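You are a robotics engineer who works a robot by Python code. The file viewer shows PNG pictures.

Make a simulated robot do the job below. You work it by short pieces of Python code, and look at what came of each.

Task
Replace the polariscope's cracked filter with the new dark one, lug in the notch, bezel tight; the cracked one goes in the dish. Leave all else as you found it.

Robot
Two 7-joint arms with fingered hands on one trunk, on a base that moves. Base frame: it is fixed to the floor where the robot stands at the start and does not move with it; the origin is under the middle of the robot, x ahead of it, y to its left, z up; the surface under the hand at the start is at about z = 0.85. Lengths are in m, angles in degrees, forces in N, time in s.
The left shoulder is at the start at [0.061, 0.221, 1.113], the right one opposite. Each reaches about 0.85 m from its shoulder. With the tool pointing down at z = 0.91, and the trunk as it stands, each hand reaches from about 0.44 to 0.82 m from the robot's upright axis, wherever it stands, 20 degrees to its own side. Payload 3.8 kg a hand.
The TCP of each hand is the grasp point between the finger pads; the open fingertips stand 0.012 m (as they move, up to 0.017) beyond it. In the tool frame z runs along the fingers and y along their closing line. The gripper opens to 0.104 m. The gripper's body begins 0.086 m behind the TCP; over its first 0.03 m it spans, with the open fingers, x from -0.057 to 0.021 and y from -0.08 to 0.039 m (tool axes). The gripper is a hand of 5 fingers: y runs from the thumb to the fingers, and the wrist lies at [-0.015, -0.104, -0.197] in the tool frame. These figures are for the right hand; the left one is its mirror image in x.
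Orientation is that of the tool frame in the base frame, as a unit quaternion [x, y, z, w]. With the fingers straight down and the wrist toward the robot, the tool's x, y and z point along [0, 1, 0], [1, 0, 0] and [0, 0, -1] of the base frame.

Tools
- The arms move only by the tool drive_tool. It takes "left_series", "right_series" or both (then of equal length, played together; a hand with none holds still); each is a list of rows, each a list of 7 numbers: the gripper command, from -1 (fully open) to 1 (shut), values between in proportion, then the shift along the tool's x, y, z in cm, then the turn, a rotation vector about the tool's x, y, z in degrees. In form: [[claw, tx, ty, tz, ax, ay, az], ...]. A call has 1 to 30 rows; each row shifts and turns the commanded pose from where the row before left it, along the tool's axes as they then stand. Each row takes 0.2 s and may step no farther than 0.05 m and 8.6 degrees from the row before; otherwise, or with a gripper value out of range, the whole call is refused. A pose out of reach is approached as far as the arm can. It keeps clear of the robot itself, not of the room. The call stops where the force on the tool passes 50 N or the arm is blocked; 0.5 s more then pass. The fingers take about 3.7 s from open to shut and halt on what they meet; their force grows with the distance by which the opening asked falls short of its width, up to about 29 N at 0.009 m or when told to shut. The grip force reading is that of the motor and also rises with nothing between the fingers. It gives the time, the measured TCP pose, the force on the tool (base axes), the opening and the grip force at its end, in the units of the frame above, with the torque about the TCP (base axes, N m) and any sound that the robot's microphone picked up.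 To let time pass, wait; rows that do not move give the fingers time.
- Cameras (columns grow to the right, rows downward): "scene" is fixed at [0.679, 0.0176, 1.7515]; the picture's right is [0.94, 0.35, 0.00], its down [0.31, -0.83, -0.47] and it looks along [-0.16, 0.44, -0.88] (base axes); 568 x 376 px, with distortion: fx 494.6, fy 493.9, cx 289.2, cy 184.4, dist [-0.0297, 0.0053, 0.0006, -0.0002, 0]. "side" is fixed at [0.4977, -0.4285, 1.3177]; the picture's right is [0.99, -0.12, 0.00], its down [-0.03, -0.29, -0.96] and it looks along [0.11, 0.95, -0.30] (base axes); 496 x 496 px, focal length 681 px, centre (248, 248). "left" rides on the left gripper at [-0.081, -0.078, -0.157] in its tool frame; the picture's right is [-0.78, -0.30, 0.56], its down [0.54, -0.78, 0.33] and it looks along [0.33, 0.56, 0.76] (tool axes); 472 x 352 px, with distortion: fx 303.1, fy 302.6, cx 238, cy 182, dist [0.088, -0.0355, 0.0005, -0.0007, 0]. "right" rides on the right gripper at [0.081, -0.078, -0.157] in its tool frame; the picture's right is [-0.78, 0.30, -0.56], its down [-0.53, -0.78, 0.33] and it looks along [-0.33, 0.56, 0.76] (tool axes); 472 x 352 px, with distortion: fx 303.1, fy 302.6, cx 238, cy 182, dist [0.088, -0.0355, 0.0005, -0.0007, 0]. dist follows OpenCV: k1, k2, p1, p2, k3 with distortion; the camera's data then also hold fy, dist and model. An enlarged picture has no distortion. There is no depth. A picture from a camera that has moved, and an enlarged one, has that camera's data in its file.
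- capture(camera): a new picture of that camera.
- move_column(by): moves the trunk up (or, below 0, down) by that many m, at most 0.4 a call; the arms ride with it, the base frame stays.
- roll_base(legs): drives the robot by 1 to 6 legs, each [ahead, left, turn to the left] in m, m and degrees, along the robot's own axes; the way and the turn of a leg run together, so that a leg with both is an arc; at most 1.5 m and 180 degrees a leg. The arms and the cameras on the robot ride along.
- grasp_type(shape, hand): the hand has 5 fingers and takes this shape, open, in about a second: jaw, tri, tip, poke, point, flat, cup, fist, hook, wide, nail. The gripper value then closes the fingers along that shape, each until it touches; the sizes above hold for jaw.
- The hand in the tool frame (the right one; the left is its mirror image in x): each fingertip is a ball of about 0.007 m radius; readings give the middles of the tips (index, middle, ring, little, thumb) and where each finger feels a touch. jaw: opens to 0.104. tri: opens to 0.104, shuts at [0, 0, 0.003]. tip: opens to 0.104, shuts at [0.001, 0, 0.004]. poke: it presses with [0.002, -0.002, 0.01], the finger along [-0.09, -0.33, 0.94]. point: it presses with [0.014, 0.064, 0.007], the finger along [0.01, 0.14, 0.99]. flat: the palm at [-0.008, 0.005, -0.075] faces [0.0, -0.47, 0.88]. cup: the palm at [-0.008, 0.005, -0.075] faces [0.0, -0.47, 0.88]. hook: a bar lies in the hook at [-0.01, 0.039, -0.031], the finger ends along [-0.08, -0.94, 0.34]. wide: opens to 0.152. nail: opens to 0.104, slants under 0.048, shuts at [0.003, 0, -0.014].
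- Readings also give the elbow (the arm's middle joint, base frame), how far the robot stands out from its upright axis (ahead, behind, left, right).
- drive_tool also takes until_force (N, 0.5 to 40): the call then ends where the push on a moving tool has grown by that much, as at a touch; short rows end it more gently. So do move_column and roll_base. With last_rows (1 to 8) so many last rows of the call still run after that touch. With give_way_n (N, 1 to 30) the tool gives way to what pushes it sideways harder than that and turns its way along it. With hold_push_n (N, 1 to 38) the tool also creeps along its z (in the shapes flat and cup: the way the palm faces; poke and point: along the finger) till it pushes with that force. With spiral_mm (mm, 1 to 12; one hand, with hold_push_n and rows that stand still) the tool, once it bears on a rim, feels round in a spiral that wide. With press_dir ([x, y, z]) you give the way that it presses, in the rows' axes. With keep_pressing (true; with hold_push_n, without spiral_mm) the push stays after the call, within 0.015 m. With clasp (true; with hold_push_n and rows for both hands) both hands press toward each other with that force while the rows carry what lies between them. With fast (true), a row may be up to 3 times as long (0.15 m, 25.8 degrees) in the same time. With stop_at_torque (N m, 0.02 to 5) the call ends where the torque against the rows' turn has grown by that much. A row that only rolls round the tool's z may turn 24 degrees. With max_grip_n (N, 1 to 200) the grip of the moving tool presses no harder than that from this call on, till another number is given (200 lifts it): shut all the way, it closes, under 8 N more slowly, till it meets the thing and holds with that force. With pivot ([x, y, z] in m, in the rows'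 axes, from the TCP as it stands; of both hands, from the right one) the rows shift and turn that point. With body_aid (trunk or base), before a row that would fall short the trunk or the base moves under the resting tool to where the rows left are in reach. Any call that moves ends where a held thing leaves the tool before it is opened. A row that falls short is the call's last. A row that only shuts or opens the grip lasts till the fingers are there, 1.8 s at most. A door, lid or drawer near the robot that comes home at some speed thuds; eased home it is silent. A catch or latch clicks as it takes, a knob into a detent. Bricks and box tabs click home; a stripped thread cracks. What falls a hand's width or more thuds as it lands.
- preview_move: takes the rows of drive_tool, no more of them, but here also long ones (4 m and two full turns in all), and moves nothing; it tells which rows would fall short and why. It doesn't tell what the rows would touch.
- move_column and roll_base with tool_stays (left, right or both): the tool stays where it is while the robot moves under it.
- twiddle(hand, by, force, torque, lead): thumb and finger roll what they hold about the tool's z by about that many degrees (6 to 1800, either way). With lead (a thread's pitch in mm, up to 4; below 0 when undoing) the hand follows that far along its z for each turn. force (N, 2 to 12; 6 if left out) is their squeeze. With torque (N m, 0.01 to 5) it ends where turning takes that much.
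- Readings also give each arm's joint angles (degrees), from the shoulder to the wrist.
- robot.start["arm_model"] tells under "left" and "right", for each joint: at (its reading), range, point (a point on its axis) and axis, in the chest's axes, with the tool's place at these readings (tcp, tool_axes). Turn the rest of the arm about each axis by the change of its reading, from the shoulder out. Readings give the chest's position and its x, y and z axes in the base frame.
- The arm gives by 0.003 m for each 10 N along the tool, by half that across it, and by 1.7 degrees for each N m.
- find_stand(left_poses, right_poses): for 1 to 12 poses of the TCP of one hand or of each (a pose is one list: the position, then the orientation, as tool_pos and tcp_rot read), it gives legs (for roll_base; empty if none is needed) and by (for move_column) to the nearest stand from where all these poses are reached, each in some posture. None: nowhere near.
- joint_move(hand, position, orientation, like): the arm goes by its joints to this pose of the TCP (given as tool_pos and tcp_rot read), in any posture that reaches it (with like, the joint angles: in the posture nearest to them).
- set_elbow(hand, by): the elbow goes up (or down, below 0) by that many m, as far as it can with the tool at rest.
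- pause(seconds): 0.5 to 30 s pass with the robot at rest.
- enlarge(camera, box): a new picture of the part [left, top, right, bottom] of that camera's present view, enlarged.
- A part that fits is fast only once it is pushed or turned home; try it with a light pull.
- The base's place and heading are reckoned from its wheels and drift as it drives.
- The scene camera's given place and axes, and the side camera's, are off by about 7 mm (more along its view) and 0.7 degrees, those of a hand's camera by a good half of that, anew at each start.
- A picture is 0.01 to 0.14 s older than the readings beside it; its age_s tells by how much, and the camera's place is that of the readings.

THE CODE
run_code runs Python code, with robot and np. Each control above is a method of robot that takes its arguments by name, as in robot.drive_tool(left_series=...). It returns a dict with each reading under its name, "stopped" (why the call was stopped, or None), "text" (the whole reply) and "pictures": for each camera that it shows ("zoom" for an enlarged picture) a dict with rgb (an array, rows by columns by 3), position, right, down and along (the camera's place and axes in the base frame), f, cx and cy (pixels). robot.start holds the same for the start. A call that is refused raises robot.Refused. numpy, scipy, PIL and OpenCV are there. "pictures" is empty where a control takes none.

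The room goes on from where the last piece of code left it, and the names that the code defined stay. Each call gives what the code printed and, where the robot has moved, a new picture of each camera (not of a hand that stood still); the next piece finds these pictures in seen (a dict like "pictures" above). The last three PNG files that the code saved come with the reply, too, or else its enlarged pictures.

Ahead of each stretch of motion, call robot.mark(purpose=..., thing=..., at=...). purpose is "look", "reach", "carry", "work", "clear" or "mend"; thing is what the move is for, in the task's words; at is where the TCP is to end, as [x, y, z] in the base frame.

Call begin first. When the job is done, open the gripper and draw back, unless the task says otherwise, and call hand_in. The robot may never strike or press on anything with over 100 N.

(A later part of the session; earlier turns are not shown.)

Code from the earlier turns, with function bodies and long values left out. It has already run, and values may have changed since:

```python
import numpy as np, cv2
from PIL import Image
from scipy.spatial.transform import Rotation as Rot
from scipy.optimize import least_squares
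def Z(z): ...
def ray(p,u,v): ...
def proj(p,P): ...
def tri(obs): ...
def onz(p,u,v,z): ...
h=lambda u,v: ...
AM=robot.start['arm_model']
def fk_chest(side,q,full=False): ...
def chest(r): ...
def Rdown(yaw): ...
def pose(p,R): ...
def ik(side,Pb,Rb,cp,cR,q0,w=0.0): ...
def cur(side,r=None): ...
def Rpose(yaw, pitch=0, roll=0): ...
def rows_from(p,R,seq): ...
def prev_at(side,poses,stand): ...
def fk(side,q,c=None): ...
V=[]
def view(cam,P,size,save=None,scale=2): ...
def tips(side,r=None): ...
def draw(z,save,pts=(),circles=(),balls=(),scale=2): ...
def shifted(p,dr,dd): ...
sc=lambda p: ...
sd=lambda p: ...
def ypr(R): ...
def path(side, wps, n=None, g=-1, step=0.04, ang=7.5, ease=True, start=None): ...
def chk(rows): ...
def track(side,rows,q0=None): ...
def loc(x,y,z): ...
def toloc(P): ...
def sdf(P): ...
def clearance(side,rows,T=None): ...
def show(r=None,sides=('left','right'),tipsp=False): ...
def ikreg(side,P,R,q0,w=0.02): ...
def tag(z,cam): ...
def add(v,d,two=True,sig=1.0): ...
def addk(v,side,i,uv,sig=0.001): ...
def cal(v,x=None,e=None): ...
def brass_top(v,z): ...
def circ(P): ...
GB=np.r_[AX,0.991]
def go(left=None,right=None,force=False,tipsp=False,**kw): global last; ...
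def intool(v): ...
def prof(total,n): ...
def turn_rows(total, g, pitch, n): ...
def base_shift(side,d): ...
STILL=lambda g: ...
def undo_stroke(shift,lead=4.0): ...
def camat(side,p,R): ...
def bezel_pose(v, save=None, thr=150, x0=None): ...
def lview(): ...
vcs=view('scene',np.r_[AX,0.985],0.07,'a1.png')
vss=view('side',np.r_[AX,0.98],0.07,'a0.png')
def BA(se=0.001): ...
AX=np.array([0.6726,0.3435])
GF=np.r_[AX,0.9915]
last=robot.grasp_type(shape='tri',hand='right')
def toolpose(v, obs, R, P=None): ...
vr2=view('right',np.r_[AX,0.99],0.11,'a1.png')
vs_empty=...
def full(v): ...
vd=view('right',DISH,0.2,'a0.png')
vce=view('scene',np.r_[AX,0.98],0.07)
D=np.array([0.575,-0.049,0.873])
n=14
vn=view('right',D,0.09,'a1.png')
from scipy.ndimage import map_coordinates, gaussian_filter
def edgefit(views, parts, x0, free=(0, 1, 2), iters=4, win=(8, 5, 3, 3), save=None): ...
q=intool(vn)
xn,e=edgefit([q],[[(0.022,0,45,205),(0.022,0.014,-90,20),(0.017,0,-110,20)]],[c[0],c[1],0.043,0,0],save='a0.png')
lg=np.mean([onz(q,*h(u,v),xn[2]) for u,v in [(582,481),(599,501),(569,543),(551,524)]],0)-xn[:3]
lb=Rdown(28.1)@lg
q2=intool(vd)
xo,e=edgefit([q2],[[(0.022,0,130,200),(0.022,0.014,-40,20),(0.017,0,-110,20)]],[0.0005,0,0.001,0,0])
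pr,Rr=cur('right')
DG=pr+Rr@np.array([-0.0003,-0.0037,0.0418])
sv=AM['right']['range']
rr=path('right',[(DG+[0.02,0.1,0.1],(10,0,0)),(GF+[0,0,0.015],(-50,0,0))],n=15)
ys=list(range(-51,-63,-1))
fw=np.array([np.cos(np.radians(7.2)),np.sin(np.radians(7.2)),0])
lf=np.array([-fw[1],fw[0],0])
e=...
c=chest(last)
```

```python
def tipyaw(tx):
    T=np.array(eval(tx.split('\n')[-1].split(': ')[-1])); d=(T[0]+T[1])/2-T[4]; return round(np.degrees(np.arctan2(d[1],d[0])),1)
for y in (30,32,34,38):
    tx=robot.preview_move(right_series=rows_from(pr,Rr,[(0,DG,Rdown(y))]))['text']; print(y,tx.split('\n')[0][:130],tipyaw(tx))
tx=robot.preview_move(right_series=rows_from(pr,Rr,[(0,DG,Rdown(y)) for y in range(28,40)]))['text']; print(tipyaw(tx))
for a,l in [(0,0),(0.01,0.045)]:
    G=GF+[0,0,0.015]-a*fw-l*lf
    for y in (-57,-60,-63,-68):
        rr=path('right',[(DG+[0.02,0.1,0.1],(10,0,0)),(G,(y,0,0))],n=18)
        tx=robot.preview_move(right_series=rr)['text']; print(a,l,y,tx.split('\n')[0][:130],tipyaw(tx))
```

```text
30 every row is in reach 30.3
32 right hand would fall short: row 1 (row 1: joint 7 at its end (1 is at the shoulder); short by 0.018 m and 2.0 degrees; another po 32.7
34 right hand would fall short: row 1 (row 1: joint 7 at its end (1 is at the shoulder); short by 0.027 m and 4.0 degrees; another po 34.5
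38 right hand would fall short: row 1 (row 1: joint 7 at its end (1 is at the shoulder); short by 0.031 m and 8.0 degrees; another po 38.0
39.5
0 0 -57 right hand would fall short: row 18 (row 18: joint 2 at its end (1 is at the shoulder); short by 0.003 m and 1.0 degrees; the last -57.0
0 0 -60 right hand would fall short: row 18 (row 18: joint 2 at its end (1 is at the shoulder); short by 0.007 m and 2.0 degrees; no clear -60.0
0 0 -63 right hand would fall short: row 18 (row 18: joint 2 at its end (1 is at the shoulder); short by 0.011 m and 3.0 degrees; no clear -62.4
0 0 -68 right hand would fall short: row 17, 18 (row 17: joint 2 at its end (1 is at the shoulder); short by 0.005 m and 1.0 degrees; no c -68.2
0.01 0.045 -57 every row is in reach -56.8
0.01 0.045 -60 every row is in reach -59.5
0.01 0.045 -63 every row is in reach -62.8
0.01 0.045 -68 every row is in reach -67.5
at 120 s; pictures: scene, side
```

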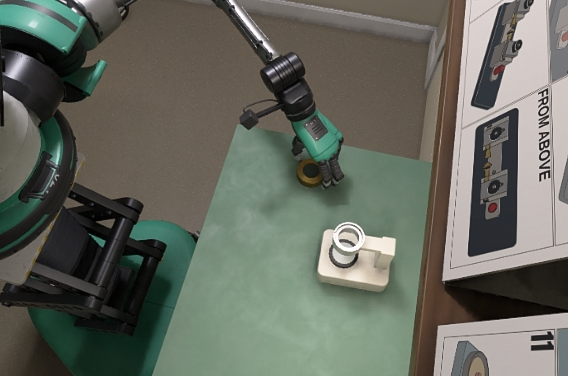

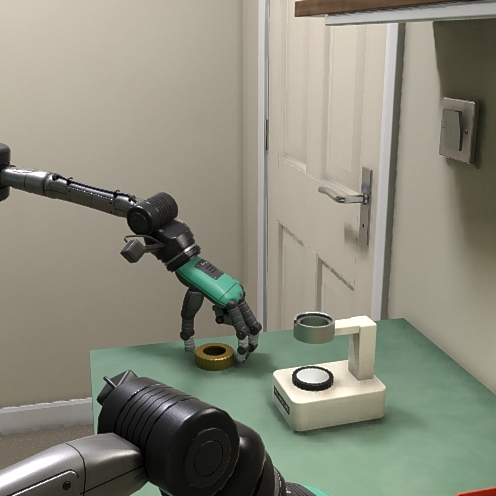

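```python
w=prof(1,7); gs=np.linspace(-0.2,-0.06,7)
rows=[[float(g),float(-0.03*k),float(-0.37*k),float(4.15*k),0,0,float(0.8*k)] for g,k in zip(gs,w)]
go(right=rows,tipsp=True)
vn2=Z(robot.enlarge(camera='right',box=[148,149,322,324])); vn2['cam']='right'
q=intool(vn2)
xn2,e=edgefit([q],[[(0.022,0,45,205),(0.017,0,-110,20)]],[-0.0003,0.0029,0.0053,0,0],save='a0.png'); print('new',xn2,e)
for vv in (vr2,vn2):
    print(edgefit([intool(vv)],[[(0.0216,0,45,205),(0.0167,0,-110,20)]],[0.0018,0.0008,0.0012,0,0],free=(0,1)))
Image.fromarray(cv2.resize((vn2['rgb']//2+vr2['rgb']//2),None,fx=2,fy=2)).save('a1.png')
```

```text
t 121.3 stopped: None
right [ 0.574  -0.0495  0.8735] [27.1 -0.  -0.2] F [-0.3, -0.1, -0.2] M [-0.01, -0.03, 0.0] gap 0.0558 grip 0.1 q [94.4, 89.9, -91.5, 118.9, -101.2, 47.2, -167.6]
  tips [[0.0093, 0.035, 0.0037], [-0.0093, 0.0352, 0.0041], [-0.0256, -0.0073, -0.0546], [-0.036, -0.0087, -0.062], [-0.0003, -0.0347, 0.0031]]
   right joints allow a turn about the tool's z of : [340.0, 0.0]
new [0.     0.0031 0.0068 0.     0.    ] 0.24262192951954703
(array([0.0017, 0.001 , 0.0012, 0.    , 0.    ]), 0.492974426751586)
(array([0.0027, 0.0004, 0.0012, 0.    , 0.    ]), 0.7086686118112366)
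at 121 s; pictures: scene, right, side, a0.png, a1.png
```

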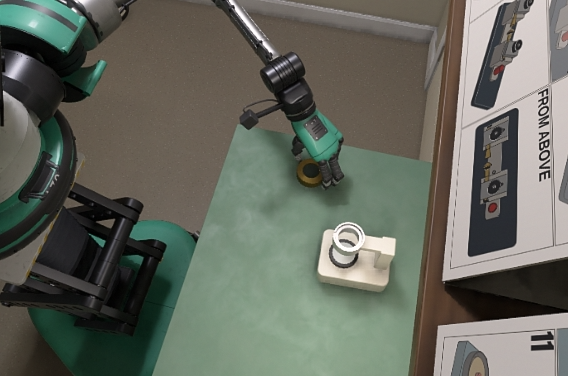

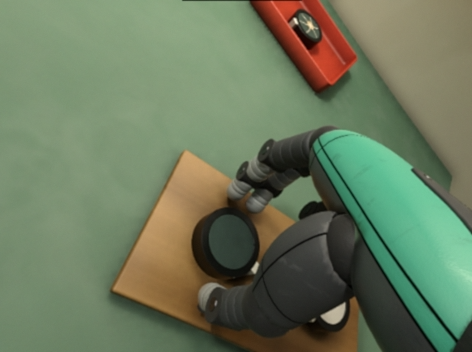

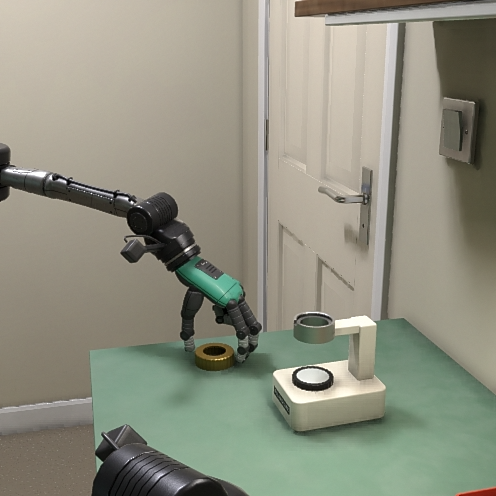

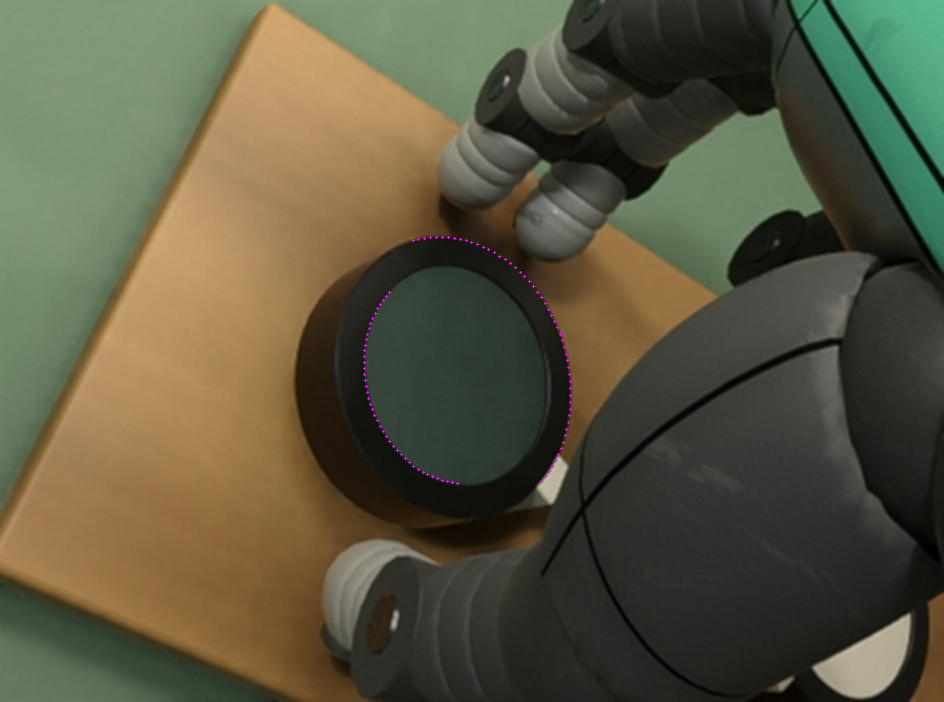

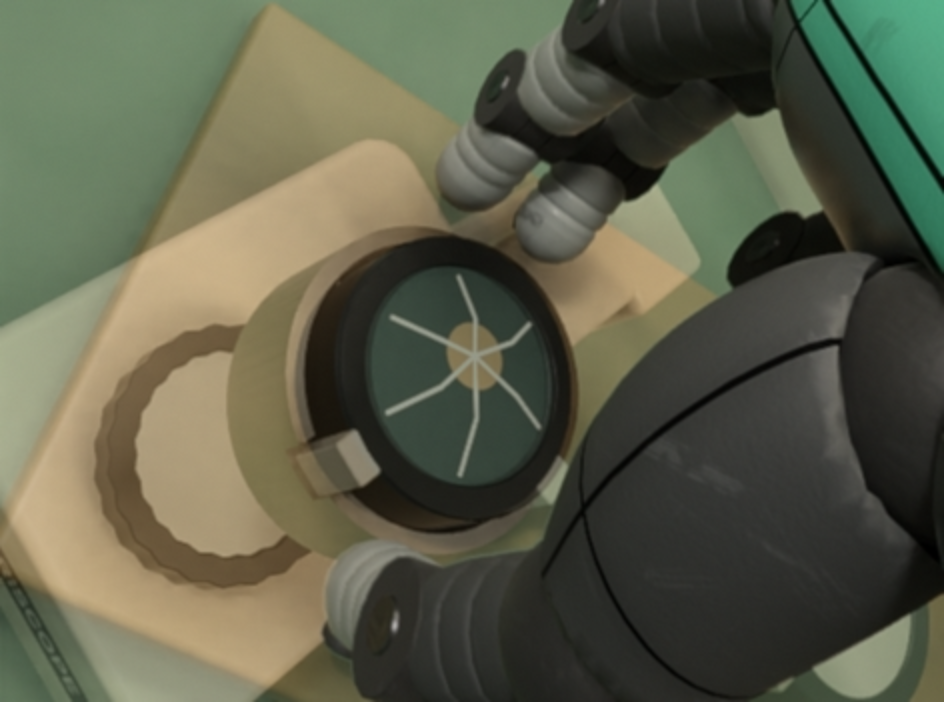

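```python
go(right=[[0.0,0.02,0.04,0.14,0,0,0]]+[STILL(0.45)]*4,max_grip_n=8,tipsp=True)
def rview():
    v=Z(robot.enlarge(camera='right',box=[148,149,322,324])); v['cam']='right'; return v
vn3=rview()
print(edgefit([intool(vn3)],[[(0.022,0,120,190),(0.017,0,-110,20)]],[-0.0003,0.0029,0.0053,0,0],save='a0.png'))
tc=last.get('right_touch')
if tc and tc[4] is not None and tc[0] is not None and tc[1] is not None and last['right_finger_force']>5:
    robot.mark(purpose='carry',thing="new dark filter, to the seat",at=[float(x) for x in GF])
    pr=cur('right')[0]
    rr=path('right',[(pr+[0.001,0.004,0.03],(24,0,0)),([0.625,0.13,1.0],(-12,0,0))],g=0.45,n=13,step=0.02)
    go(right=rr,tipsp=True)
    vn4=rview()
    print(edgefit([intool(vn4)],[[(0.022,0,120,190),(0.017,0,-110,20)]],[-0.0003,0.0029,0.0053,0,0],save='a1.png'))
    v=view('side',cur('right')[0],0.1,'a2.png')
```

```text
t 123.0 stopped: None
right [ 0.5748 -0.0482  0.8727] [27.1 -0.  -0.2] F [-0.1, 0.1, -0.4] M [-0.03, 0.0, -0.01] gap 0.0391 grip 7.9 q [94.3, 89.9, -91.6, 118.8, -101.4, 47.0, -167.6]
  tips [[0.0096, 0.0271, 0.0037], [-0.0088, 0.0272, 0.0038], [-0.0248, -0.0072, -0.0629], [-0.0367, -0.0074, -0.068], [-0.0001, -0.0261, 0.0024]]
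   left_mean force : [-0.2, 0.06, -0.06]
   right_mean force : [0.11, 0.11, 0.11]
   right_touch : [[0.007, 0.022, 0.0046], [-0.0068, 0.0217, 0.0038], None, None, [-0.0003, -0.0212, 0.0034]]
   right joints allow a turn about the tool's z of : [340.0, 0.0]
(array([-0.0006,  0.0046,  0.0064,  0.    ,  0.    ]), 0.2424238715345421)
t 126.2 stopped: None
right [0.6266 0.1312 1.001 ] [-11.4  -0.1  -0.1] F [-0.1, -0.3, -0.6] M [0.01, -0.03, -0.02] gap 0.0395 grip 7.8 q [111.0, 47.3, -88.4, 109.3, -116.3, 89.9, -101.0]
  tips [[0.0096, 0.0271, 0.0037], [-0.0088, 0.0272, 0.0038], [-0.0255, -0.0043, -0.0655], [-0.0367, -0.0051, -0.0715], [0.0005, -0.0258, 0.0025]]
   right_touch : [[0.0076, 0.0218, 0.0048], [-0.0076, 0.0216, 0.0033], None, None, [0.001, -0.0215, 0.0031]]
   right joints allow a turn about the tool's z of : [120.0, -50.0]
(array([-0.    ,  0.0046,  0.0063,  0.    ,  0.    ]), 0.2496736485882068)
view 62 side [262, 336, 369, 443]
at 126 s; pictures: scene, right, side, a0.png, a1.png, a2.png
```

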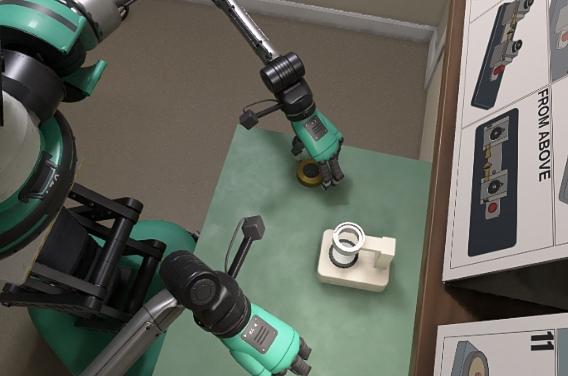

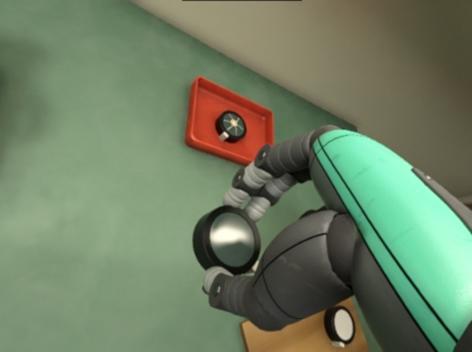

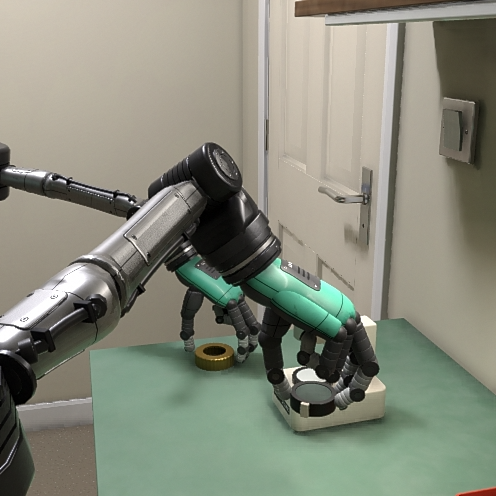

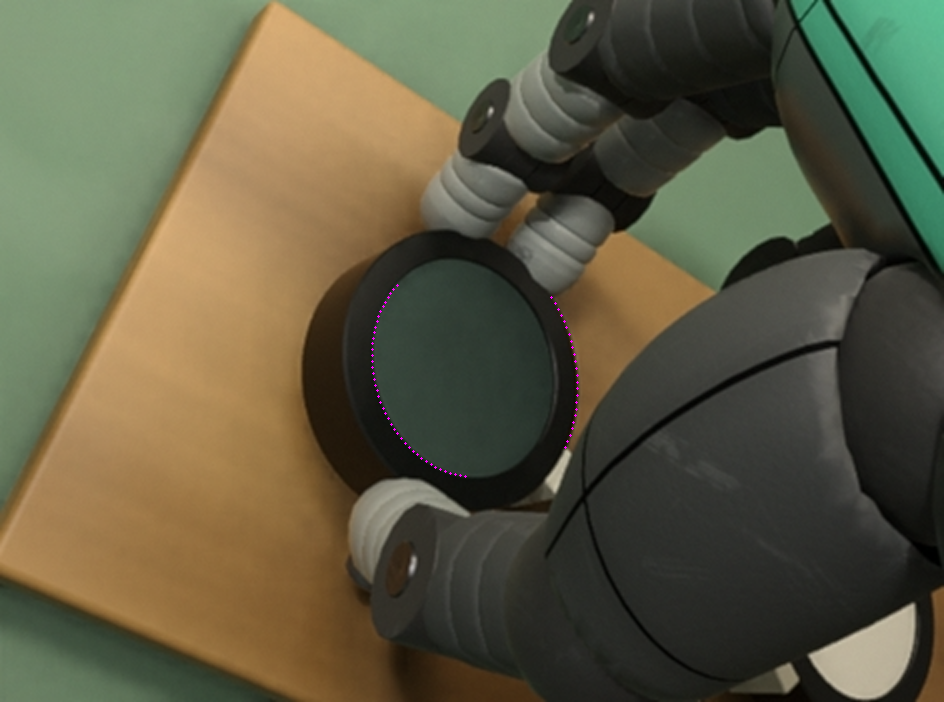

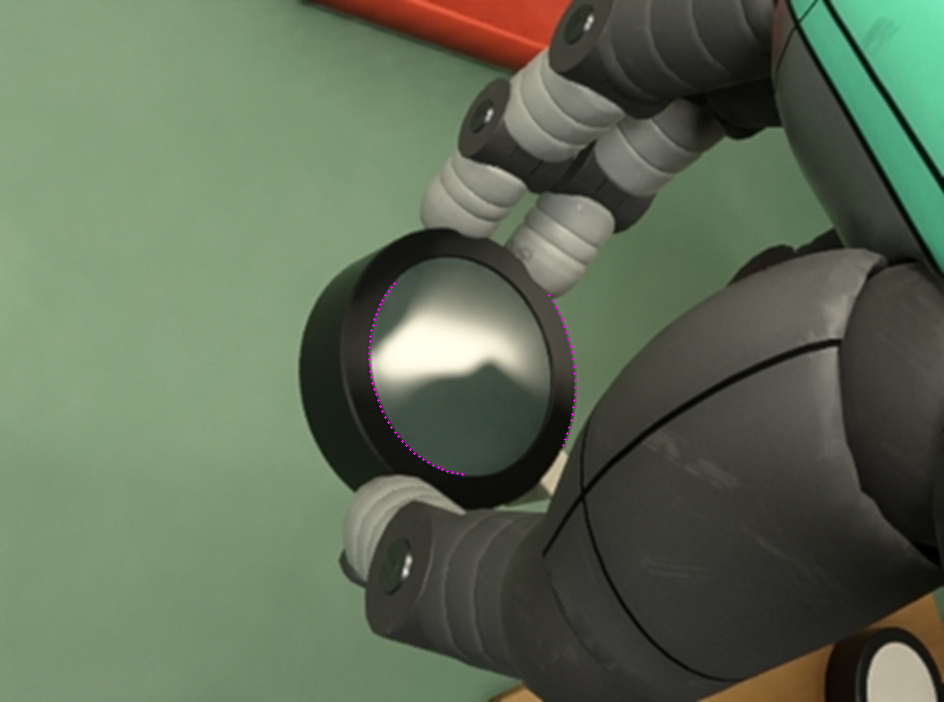

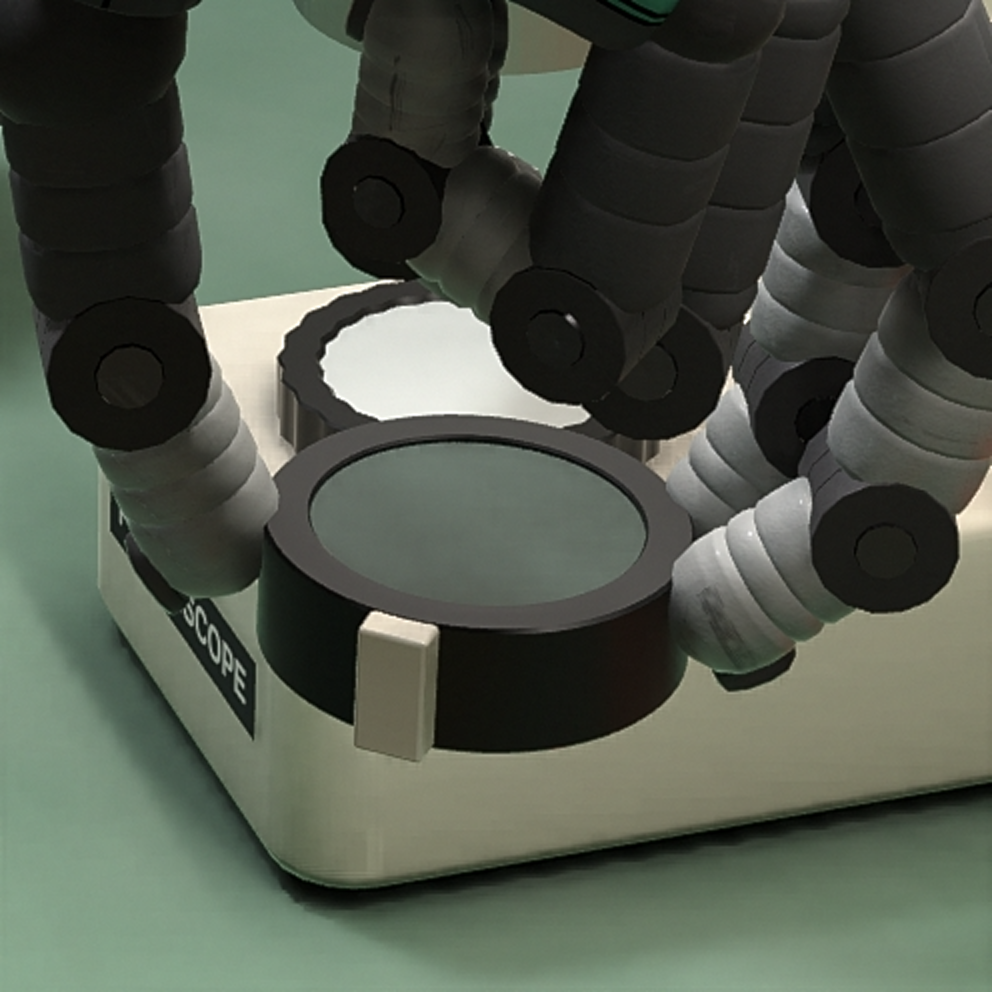

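```python
vq=cal(V[62]); pr,Rr=cur('right')
c0_=circ(np.array([onz(vq,*h(u,v),pr[2]-0.002)[:2] for u,v in [(263,520),(480,415),(694,525),(480,630)]])); print(c0_)
xs,e=edgefit([vq],[[(0.022,0,30,140),(0.017,0,180,340),(0.022,-0.014,185,222),(0.022,-0.014,255,320)]],[c0_[0],c0_[1],pr[2]-0.002,0,0],free=(0,1,3,4),save='a0.png'); print(xs,np.degrees(xs[3:]),e)
for pair in ([(357,626),(423,640)],[(372,612),(438,626)]):
    lg=np.mean([onz(vq,*h(u,v),xs[2]) for u,v in pair],0)-xs[:3]; print(np.linalg.norm(lg),np.degrees(np.arctan2(lg[1],lg[0])),ypr(Rr))
print(ypr(fk('right',last['right_joint angles'])[1]))
last=robot.roll_base(legs=[[0.01,0.045,0]],tool_stays='left'); show(); print(last['robot x, y, heading'])
v=view('side',cur('left')[0],0.1,'a1.png')
vs5=view('side',cur('right')[0],0.1); draw(cal(vs5),'a2.png',balls=tips('right')[[0,1,4]])
```

```text
[0.6258 0.1345 0.022 ]
[0.6258 0.1345 0.999  0.0061 0.014 ] [0.3493 0.8041] 0.4940072573579636
0.024959362175407035 -122.17411766698851 [-11.4454  -0.0726  -0.0887]
0.02181073283158914 -121.1745715116638 [-11.4454  -0.0726  -0.0887]
[-11.4527  -0.1103   0.0401]
t 128.2 stopped: None
left [0.5594 0.5057 0.8707] [-25.2  -0.1  -0.1] F [0.2, 0.3, -0.5] M [-0.03, 0.03, -0.03] gap 0.071 grip 0.1 q [99.6, 64.8, -96.9, 114.3, 72.7, -48.4, 23.5]
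right [0.6313 0.1769 1.0007] [-11.9  -0.3   0.1] F [0.2, 0.0, -0.1] M [-0.02, -0.03, 0.01] gap 0.0394 grip 7.7 q [111.0, 47.2, -88.5, 109.3, -116.3, 90.2, -100.5]
   right_touch : [[0.0073, 0.0223, 0.0041], [-0.007, 0.0224, 0.0037], None, None, [-0.0013, -0.0216, 0.0031]]
[0.0607, 0.2674, 7.3]
view 63 side [176, 306, 258, 388]
view 64 side [261, 317, 360, 417]
at 128 s; pictures: scene, right, side, a0.png, a1.png, a2.png
```

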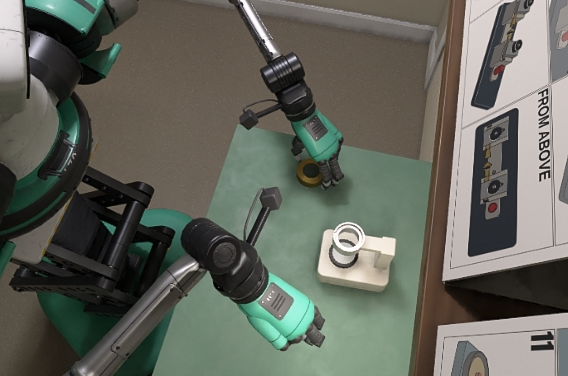

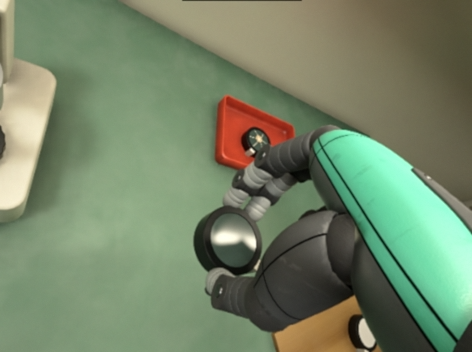

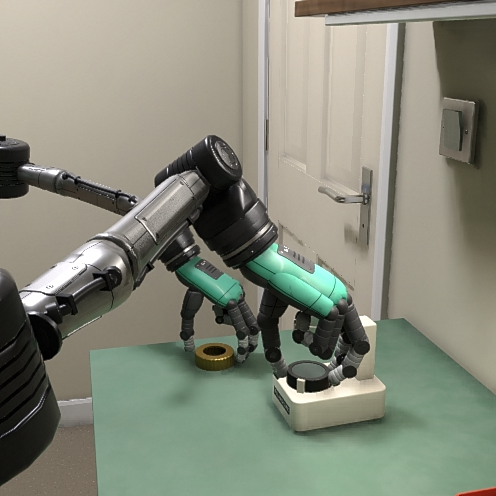

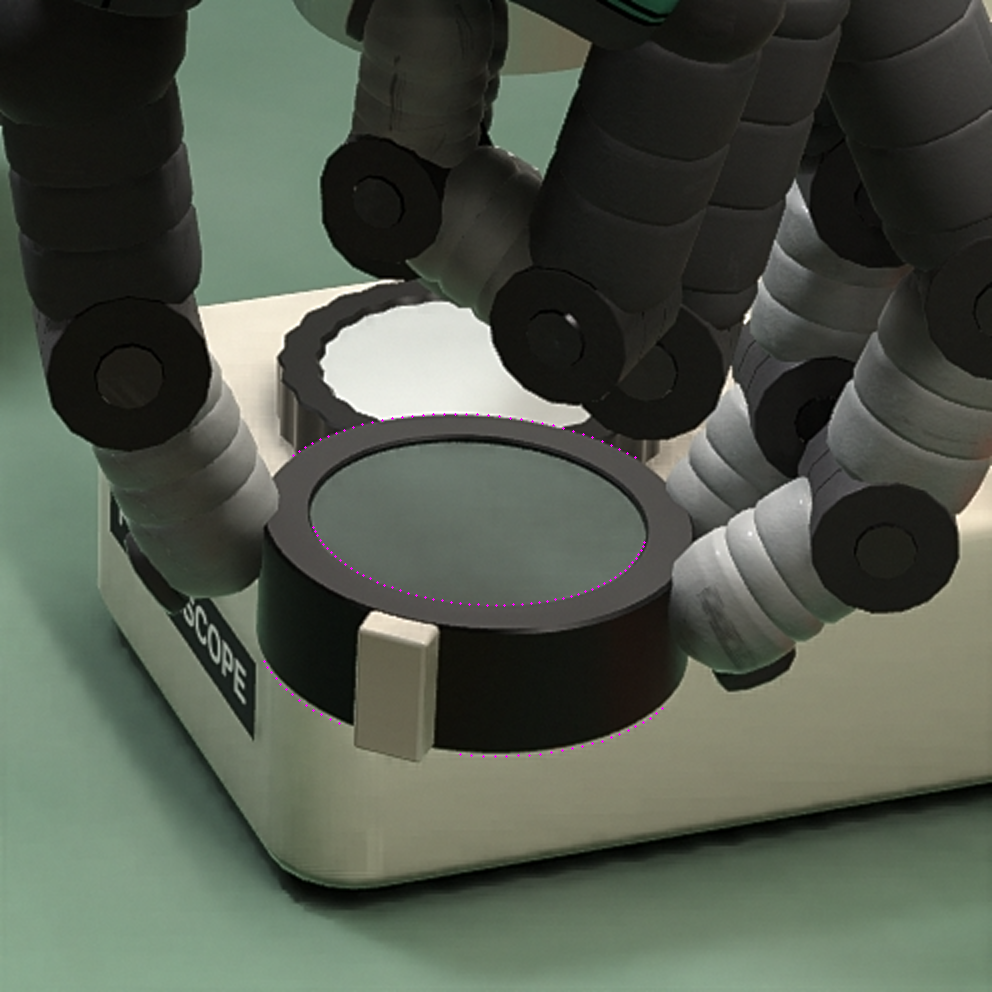

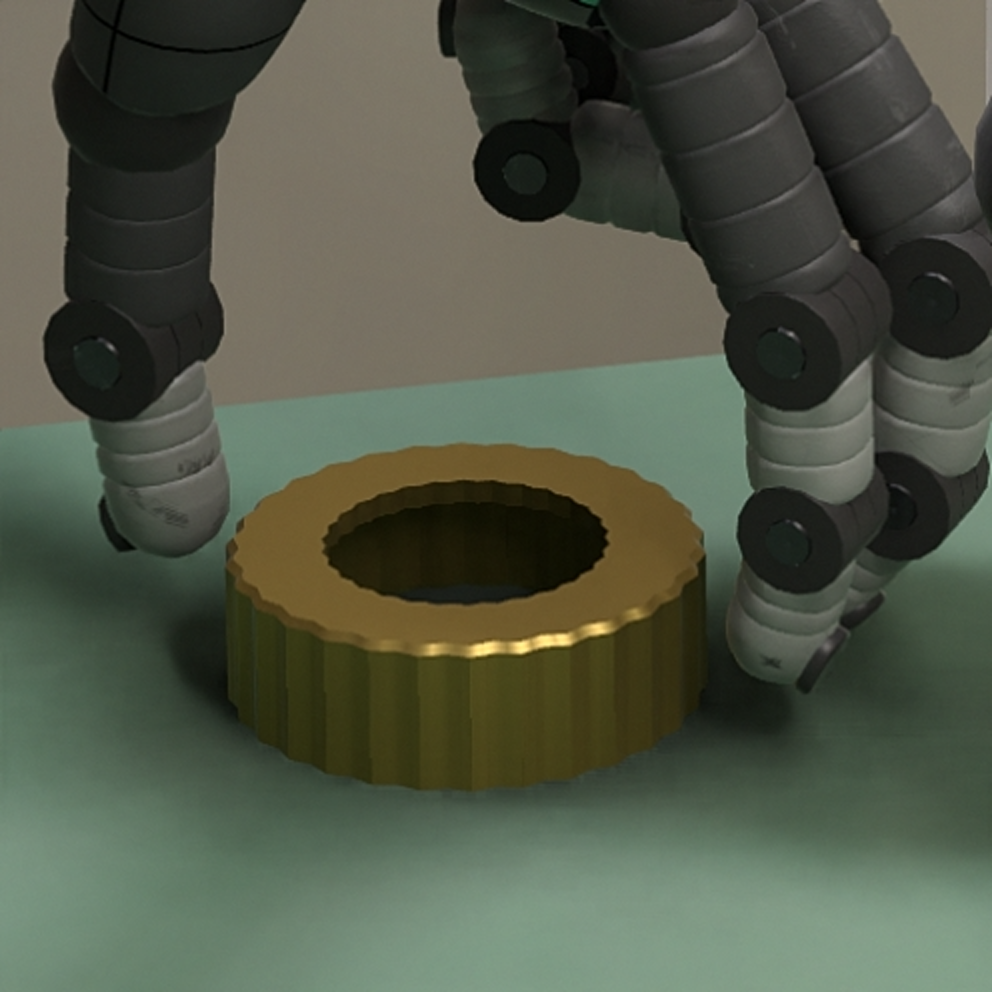

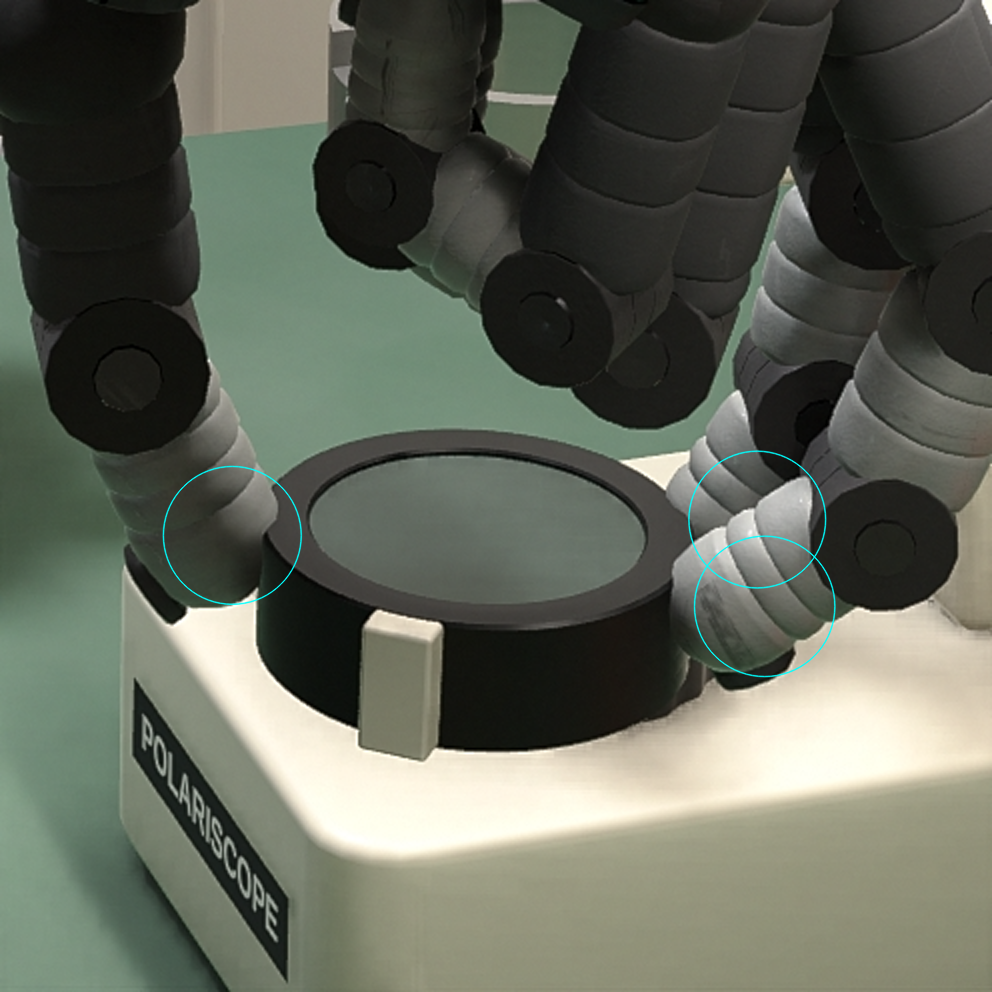

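```python
rr=path('right',[([0.660,0.295,1.022],(-48,0,0)),(np.r_[AX,1.005],(-59.7,0,0))],g=0.45,n=14,step=0.02)
print(chk(rr),clearance('right',rr)[0])
go(right=rr,tipsp=True); print(last['chest position'])
def sview():
    v=Z(robot.enlarge(camera='side',box=[274,274,357,357])); v['cam']='side'; return v
vs6=sview(); vr6=rview()
up2=lambda v,name:Image.fromarray(cv2.resize(v['rgb'],None,fx=2,fy=2,interpolation=cv2.INTER_CUBIC)).save(name)
up2(vs6,'a0.png'); up2(vr6,'a1.png')
vc6=view('scene',np.r_[AX,0.99],0.07,'a2.png')
```

```text
(14, np.float64(1.5), np.float64(4.33)) [119. 111. 102.  90.  75.  61.  46.  33.  23.  17.  13.   9.   4.  -0.]
t 131.4 stopped: None
right [0.6701 0.3432 1.0044] [-59.8   0.3   0.1] F [0.8, 0.6, 0.7] M [0.01, 0.02, 0.02] gap 0.0381 grip 7.7 q [115.3, -8.5, -101.0, 44.6, -104.2, 108.2, -67.3]
  tips [[0.0096, 0.0271, 0.0037], [-0.0088, 0.0272, 0.0038], [-0.0255, -0.0043, -0.0655], [-0.0367, -0.0051, -0.0715], [-0.0004, -0.0262, 0.003]]
   right_touch : [[0.006, 0.0219, 0.0041], [-0.006, 0.0217, 0.0038], None, None, [0.0006, -0.0214, 0.0028]]
   right joints allow a turn about the tool's z of : [10.0, -110.0]
[0.0821, 0.2692, 1.1214]
view 65 scene [322, 206, 385, 269]
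at 131 s; pictures: scene, right, side, a0.png, a1.png, a2.png
```

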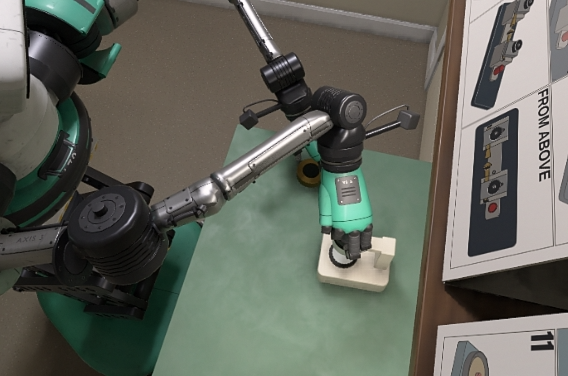

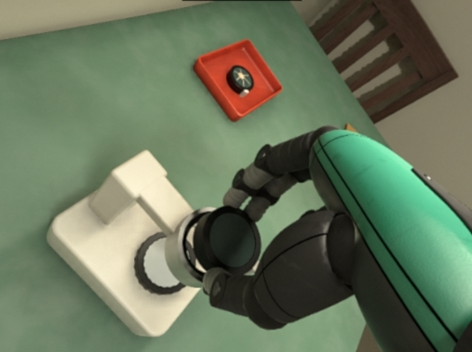

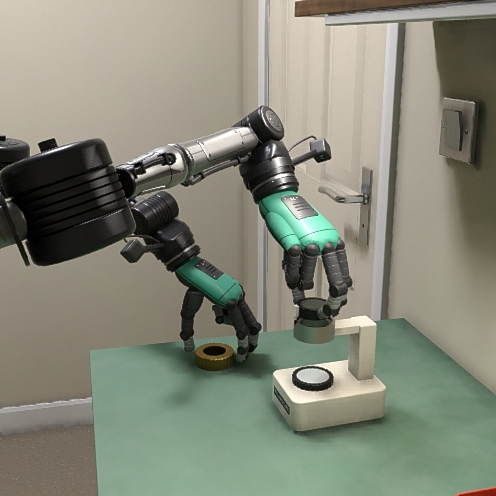

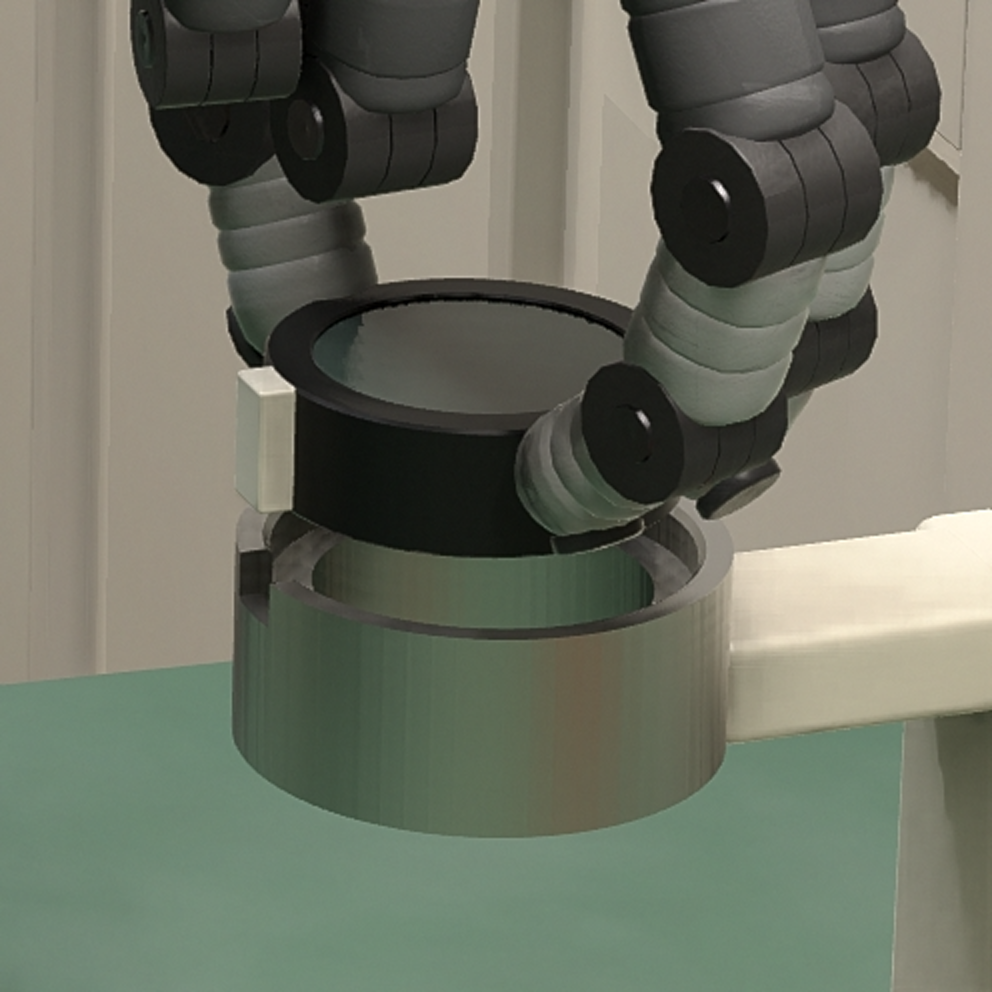

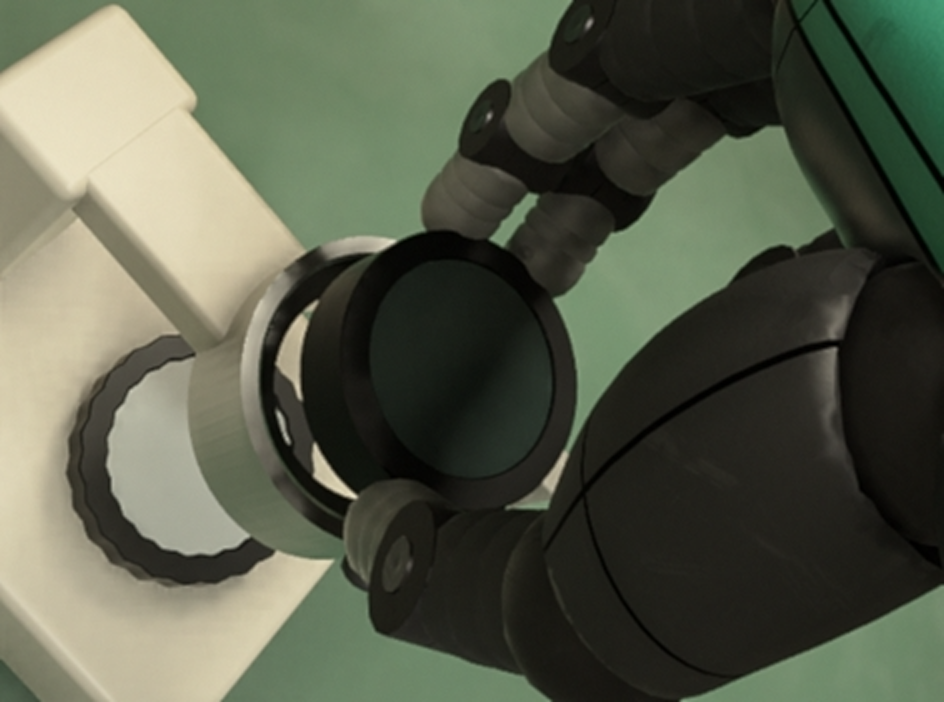

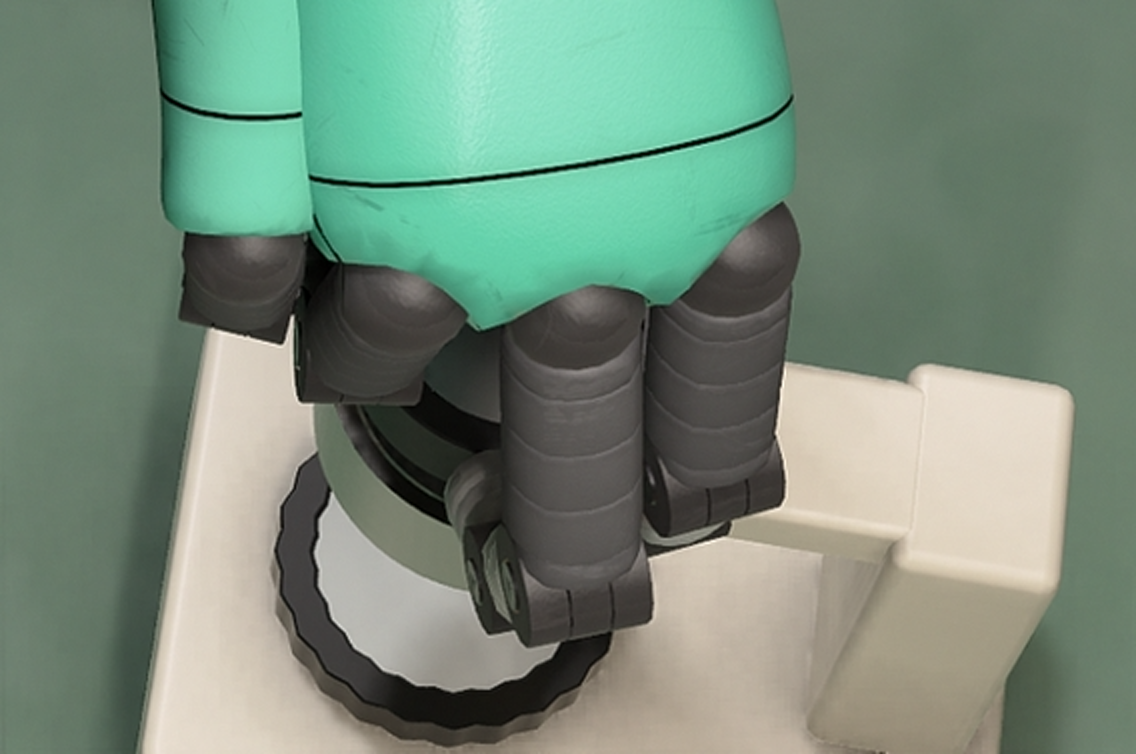

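```python
def world(v,p,R):
    q=intool(v); w=dict(q); w['position']=p+R@q['position']
    for k in ('right','down','along'): w[k]=R@q[k]
    return w
# seat centre from the fixed cameras
xseat,e=edgefit([cal(vce),cal(vs_empty)],[[(0.026,0,35,180),(0.026,0,205,350)],[(0.026,0,225,350),(0.026,-0.022,200,330)]],[*AX,0.982,0,0]); print('seat',xseat,e)
xold,e=edgefit([cal(vcs),cal(vss)],[[(0.022,0,0,150),(0.017,0,170,250)],[(0.022,0,-10,170),(0.017,0,180,340)]],[*AX,0.991,0,0]); print('old',xold,e)
Rr=Rdown(-59.8)
xt,e=edgefit([intool(vr6)],[[(0.026,0,30,85),(0.0233,0,-60,60),(0.026,0.022,-65,10)]],[0.002,0.002,0.0255,0,0],free=(0,1),save='a0.png'); print('seat in tool',xt,e)
pt=xseat[:3]-Rr@xt[:3]; print('tool',pt)
w=world(vr6,pt,Rr)
# tool angle t -> base angle: base = yaw+90-t
ba=lambda t0,t1:(-59.8+90-t1,-59.8+90-t0)
xf,e=edgefit([cal(vs6),w],[[(0.022,0,50,170),(0.017,0,180,270),(0.022,-0.0135,210,275)],[(0.022,0,*ba(130,185)),(0.017,0,*ba(-110,20)),(0.022,-0.0135,*ba(-50,10))]],[0.671,0.3435,1.003,0,0],save='a1.png'); print('filter',xf,e,'offset',(xf-xseat)[:3]*1000)
xf2,e=edgefit([cal(vs6),w],[[(0.022,0,50,170),(0.017,0,180,270),(0.022,-0.0135,210,275)],[(0.022,0,*ba(130,185)),(0.017,0,*ba(-110,20)),(0.022,-0.0135,*ba(-50,10))]],xf,free=(0,1,2,3,4)); print('filter',xf2,np.degrees(xf2[3:]),e)
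for vv,x_,pairs in ((cal(vs6),xf,([(237,371),(261,398)],[(272,367),(296,390)])),(cal(vss),xold,([(254,438),(275,464)],[(289,434),(311,459)]))):
    for pair in pairs:
        lg=np.mean([onz(vv,*h(u,v),x_[2]) for u,v in pair],0)-x_[:3]; print(np.linalg.norm(lg),np.degrees(np.arctan2(lg[1],lg[0]))%360)
nn_=np.array([onz(cal(vs6),*h(u,v),xseat[2]) for u,v in [(238,551),(270,583),(270,549),(298,581)]])-xseat[:3]; print(np.linalg.norm(nn_,axis=1),np.degrees(np.arctan2(nn_[:,1],nn_[:,0]))%360)
```

```text
seat [0.6723 0.3437 0.9822 0.     0.    ] 0.24024830713128287
old [0.6726 0.3436 0.9908 0.     0.    ] 0.5009379039545383
seat in tool [0.0027 0.003  0.0255 0.     0.    ] 0.8402917413431298
tool [0.6685 0.3449 1.0077]
filter [0.671  0.3423 1.0035 0.     0.    ] 0.5226147514771892 offset [-1.355  -1.3734 21.3459]
filter [ 0.6709  0.3423  1.0035 -0.0102 -0.0021] [-0.5858 -0.1206] 0.45743768343041213
0.025931270762203067 192.0366784754436
0.02189833579910025 191.13713767116056
0.0253645645805448 191.76858053493874
0.021426683814127028 191.94847312438054
[0.0262 0.026  0.0228 0.0231] [180.433  199.7718 180.1944 201.8766]
at 131 s; pictures: a0.png, a1.png
```

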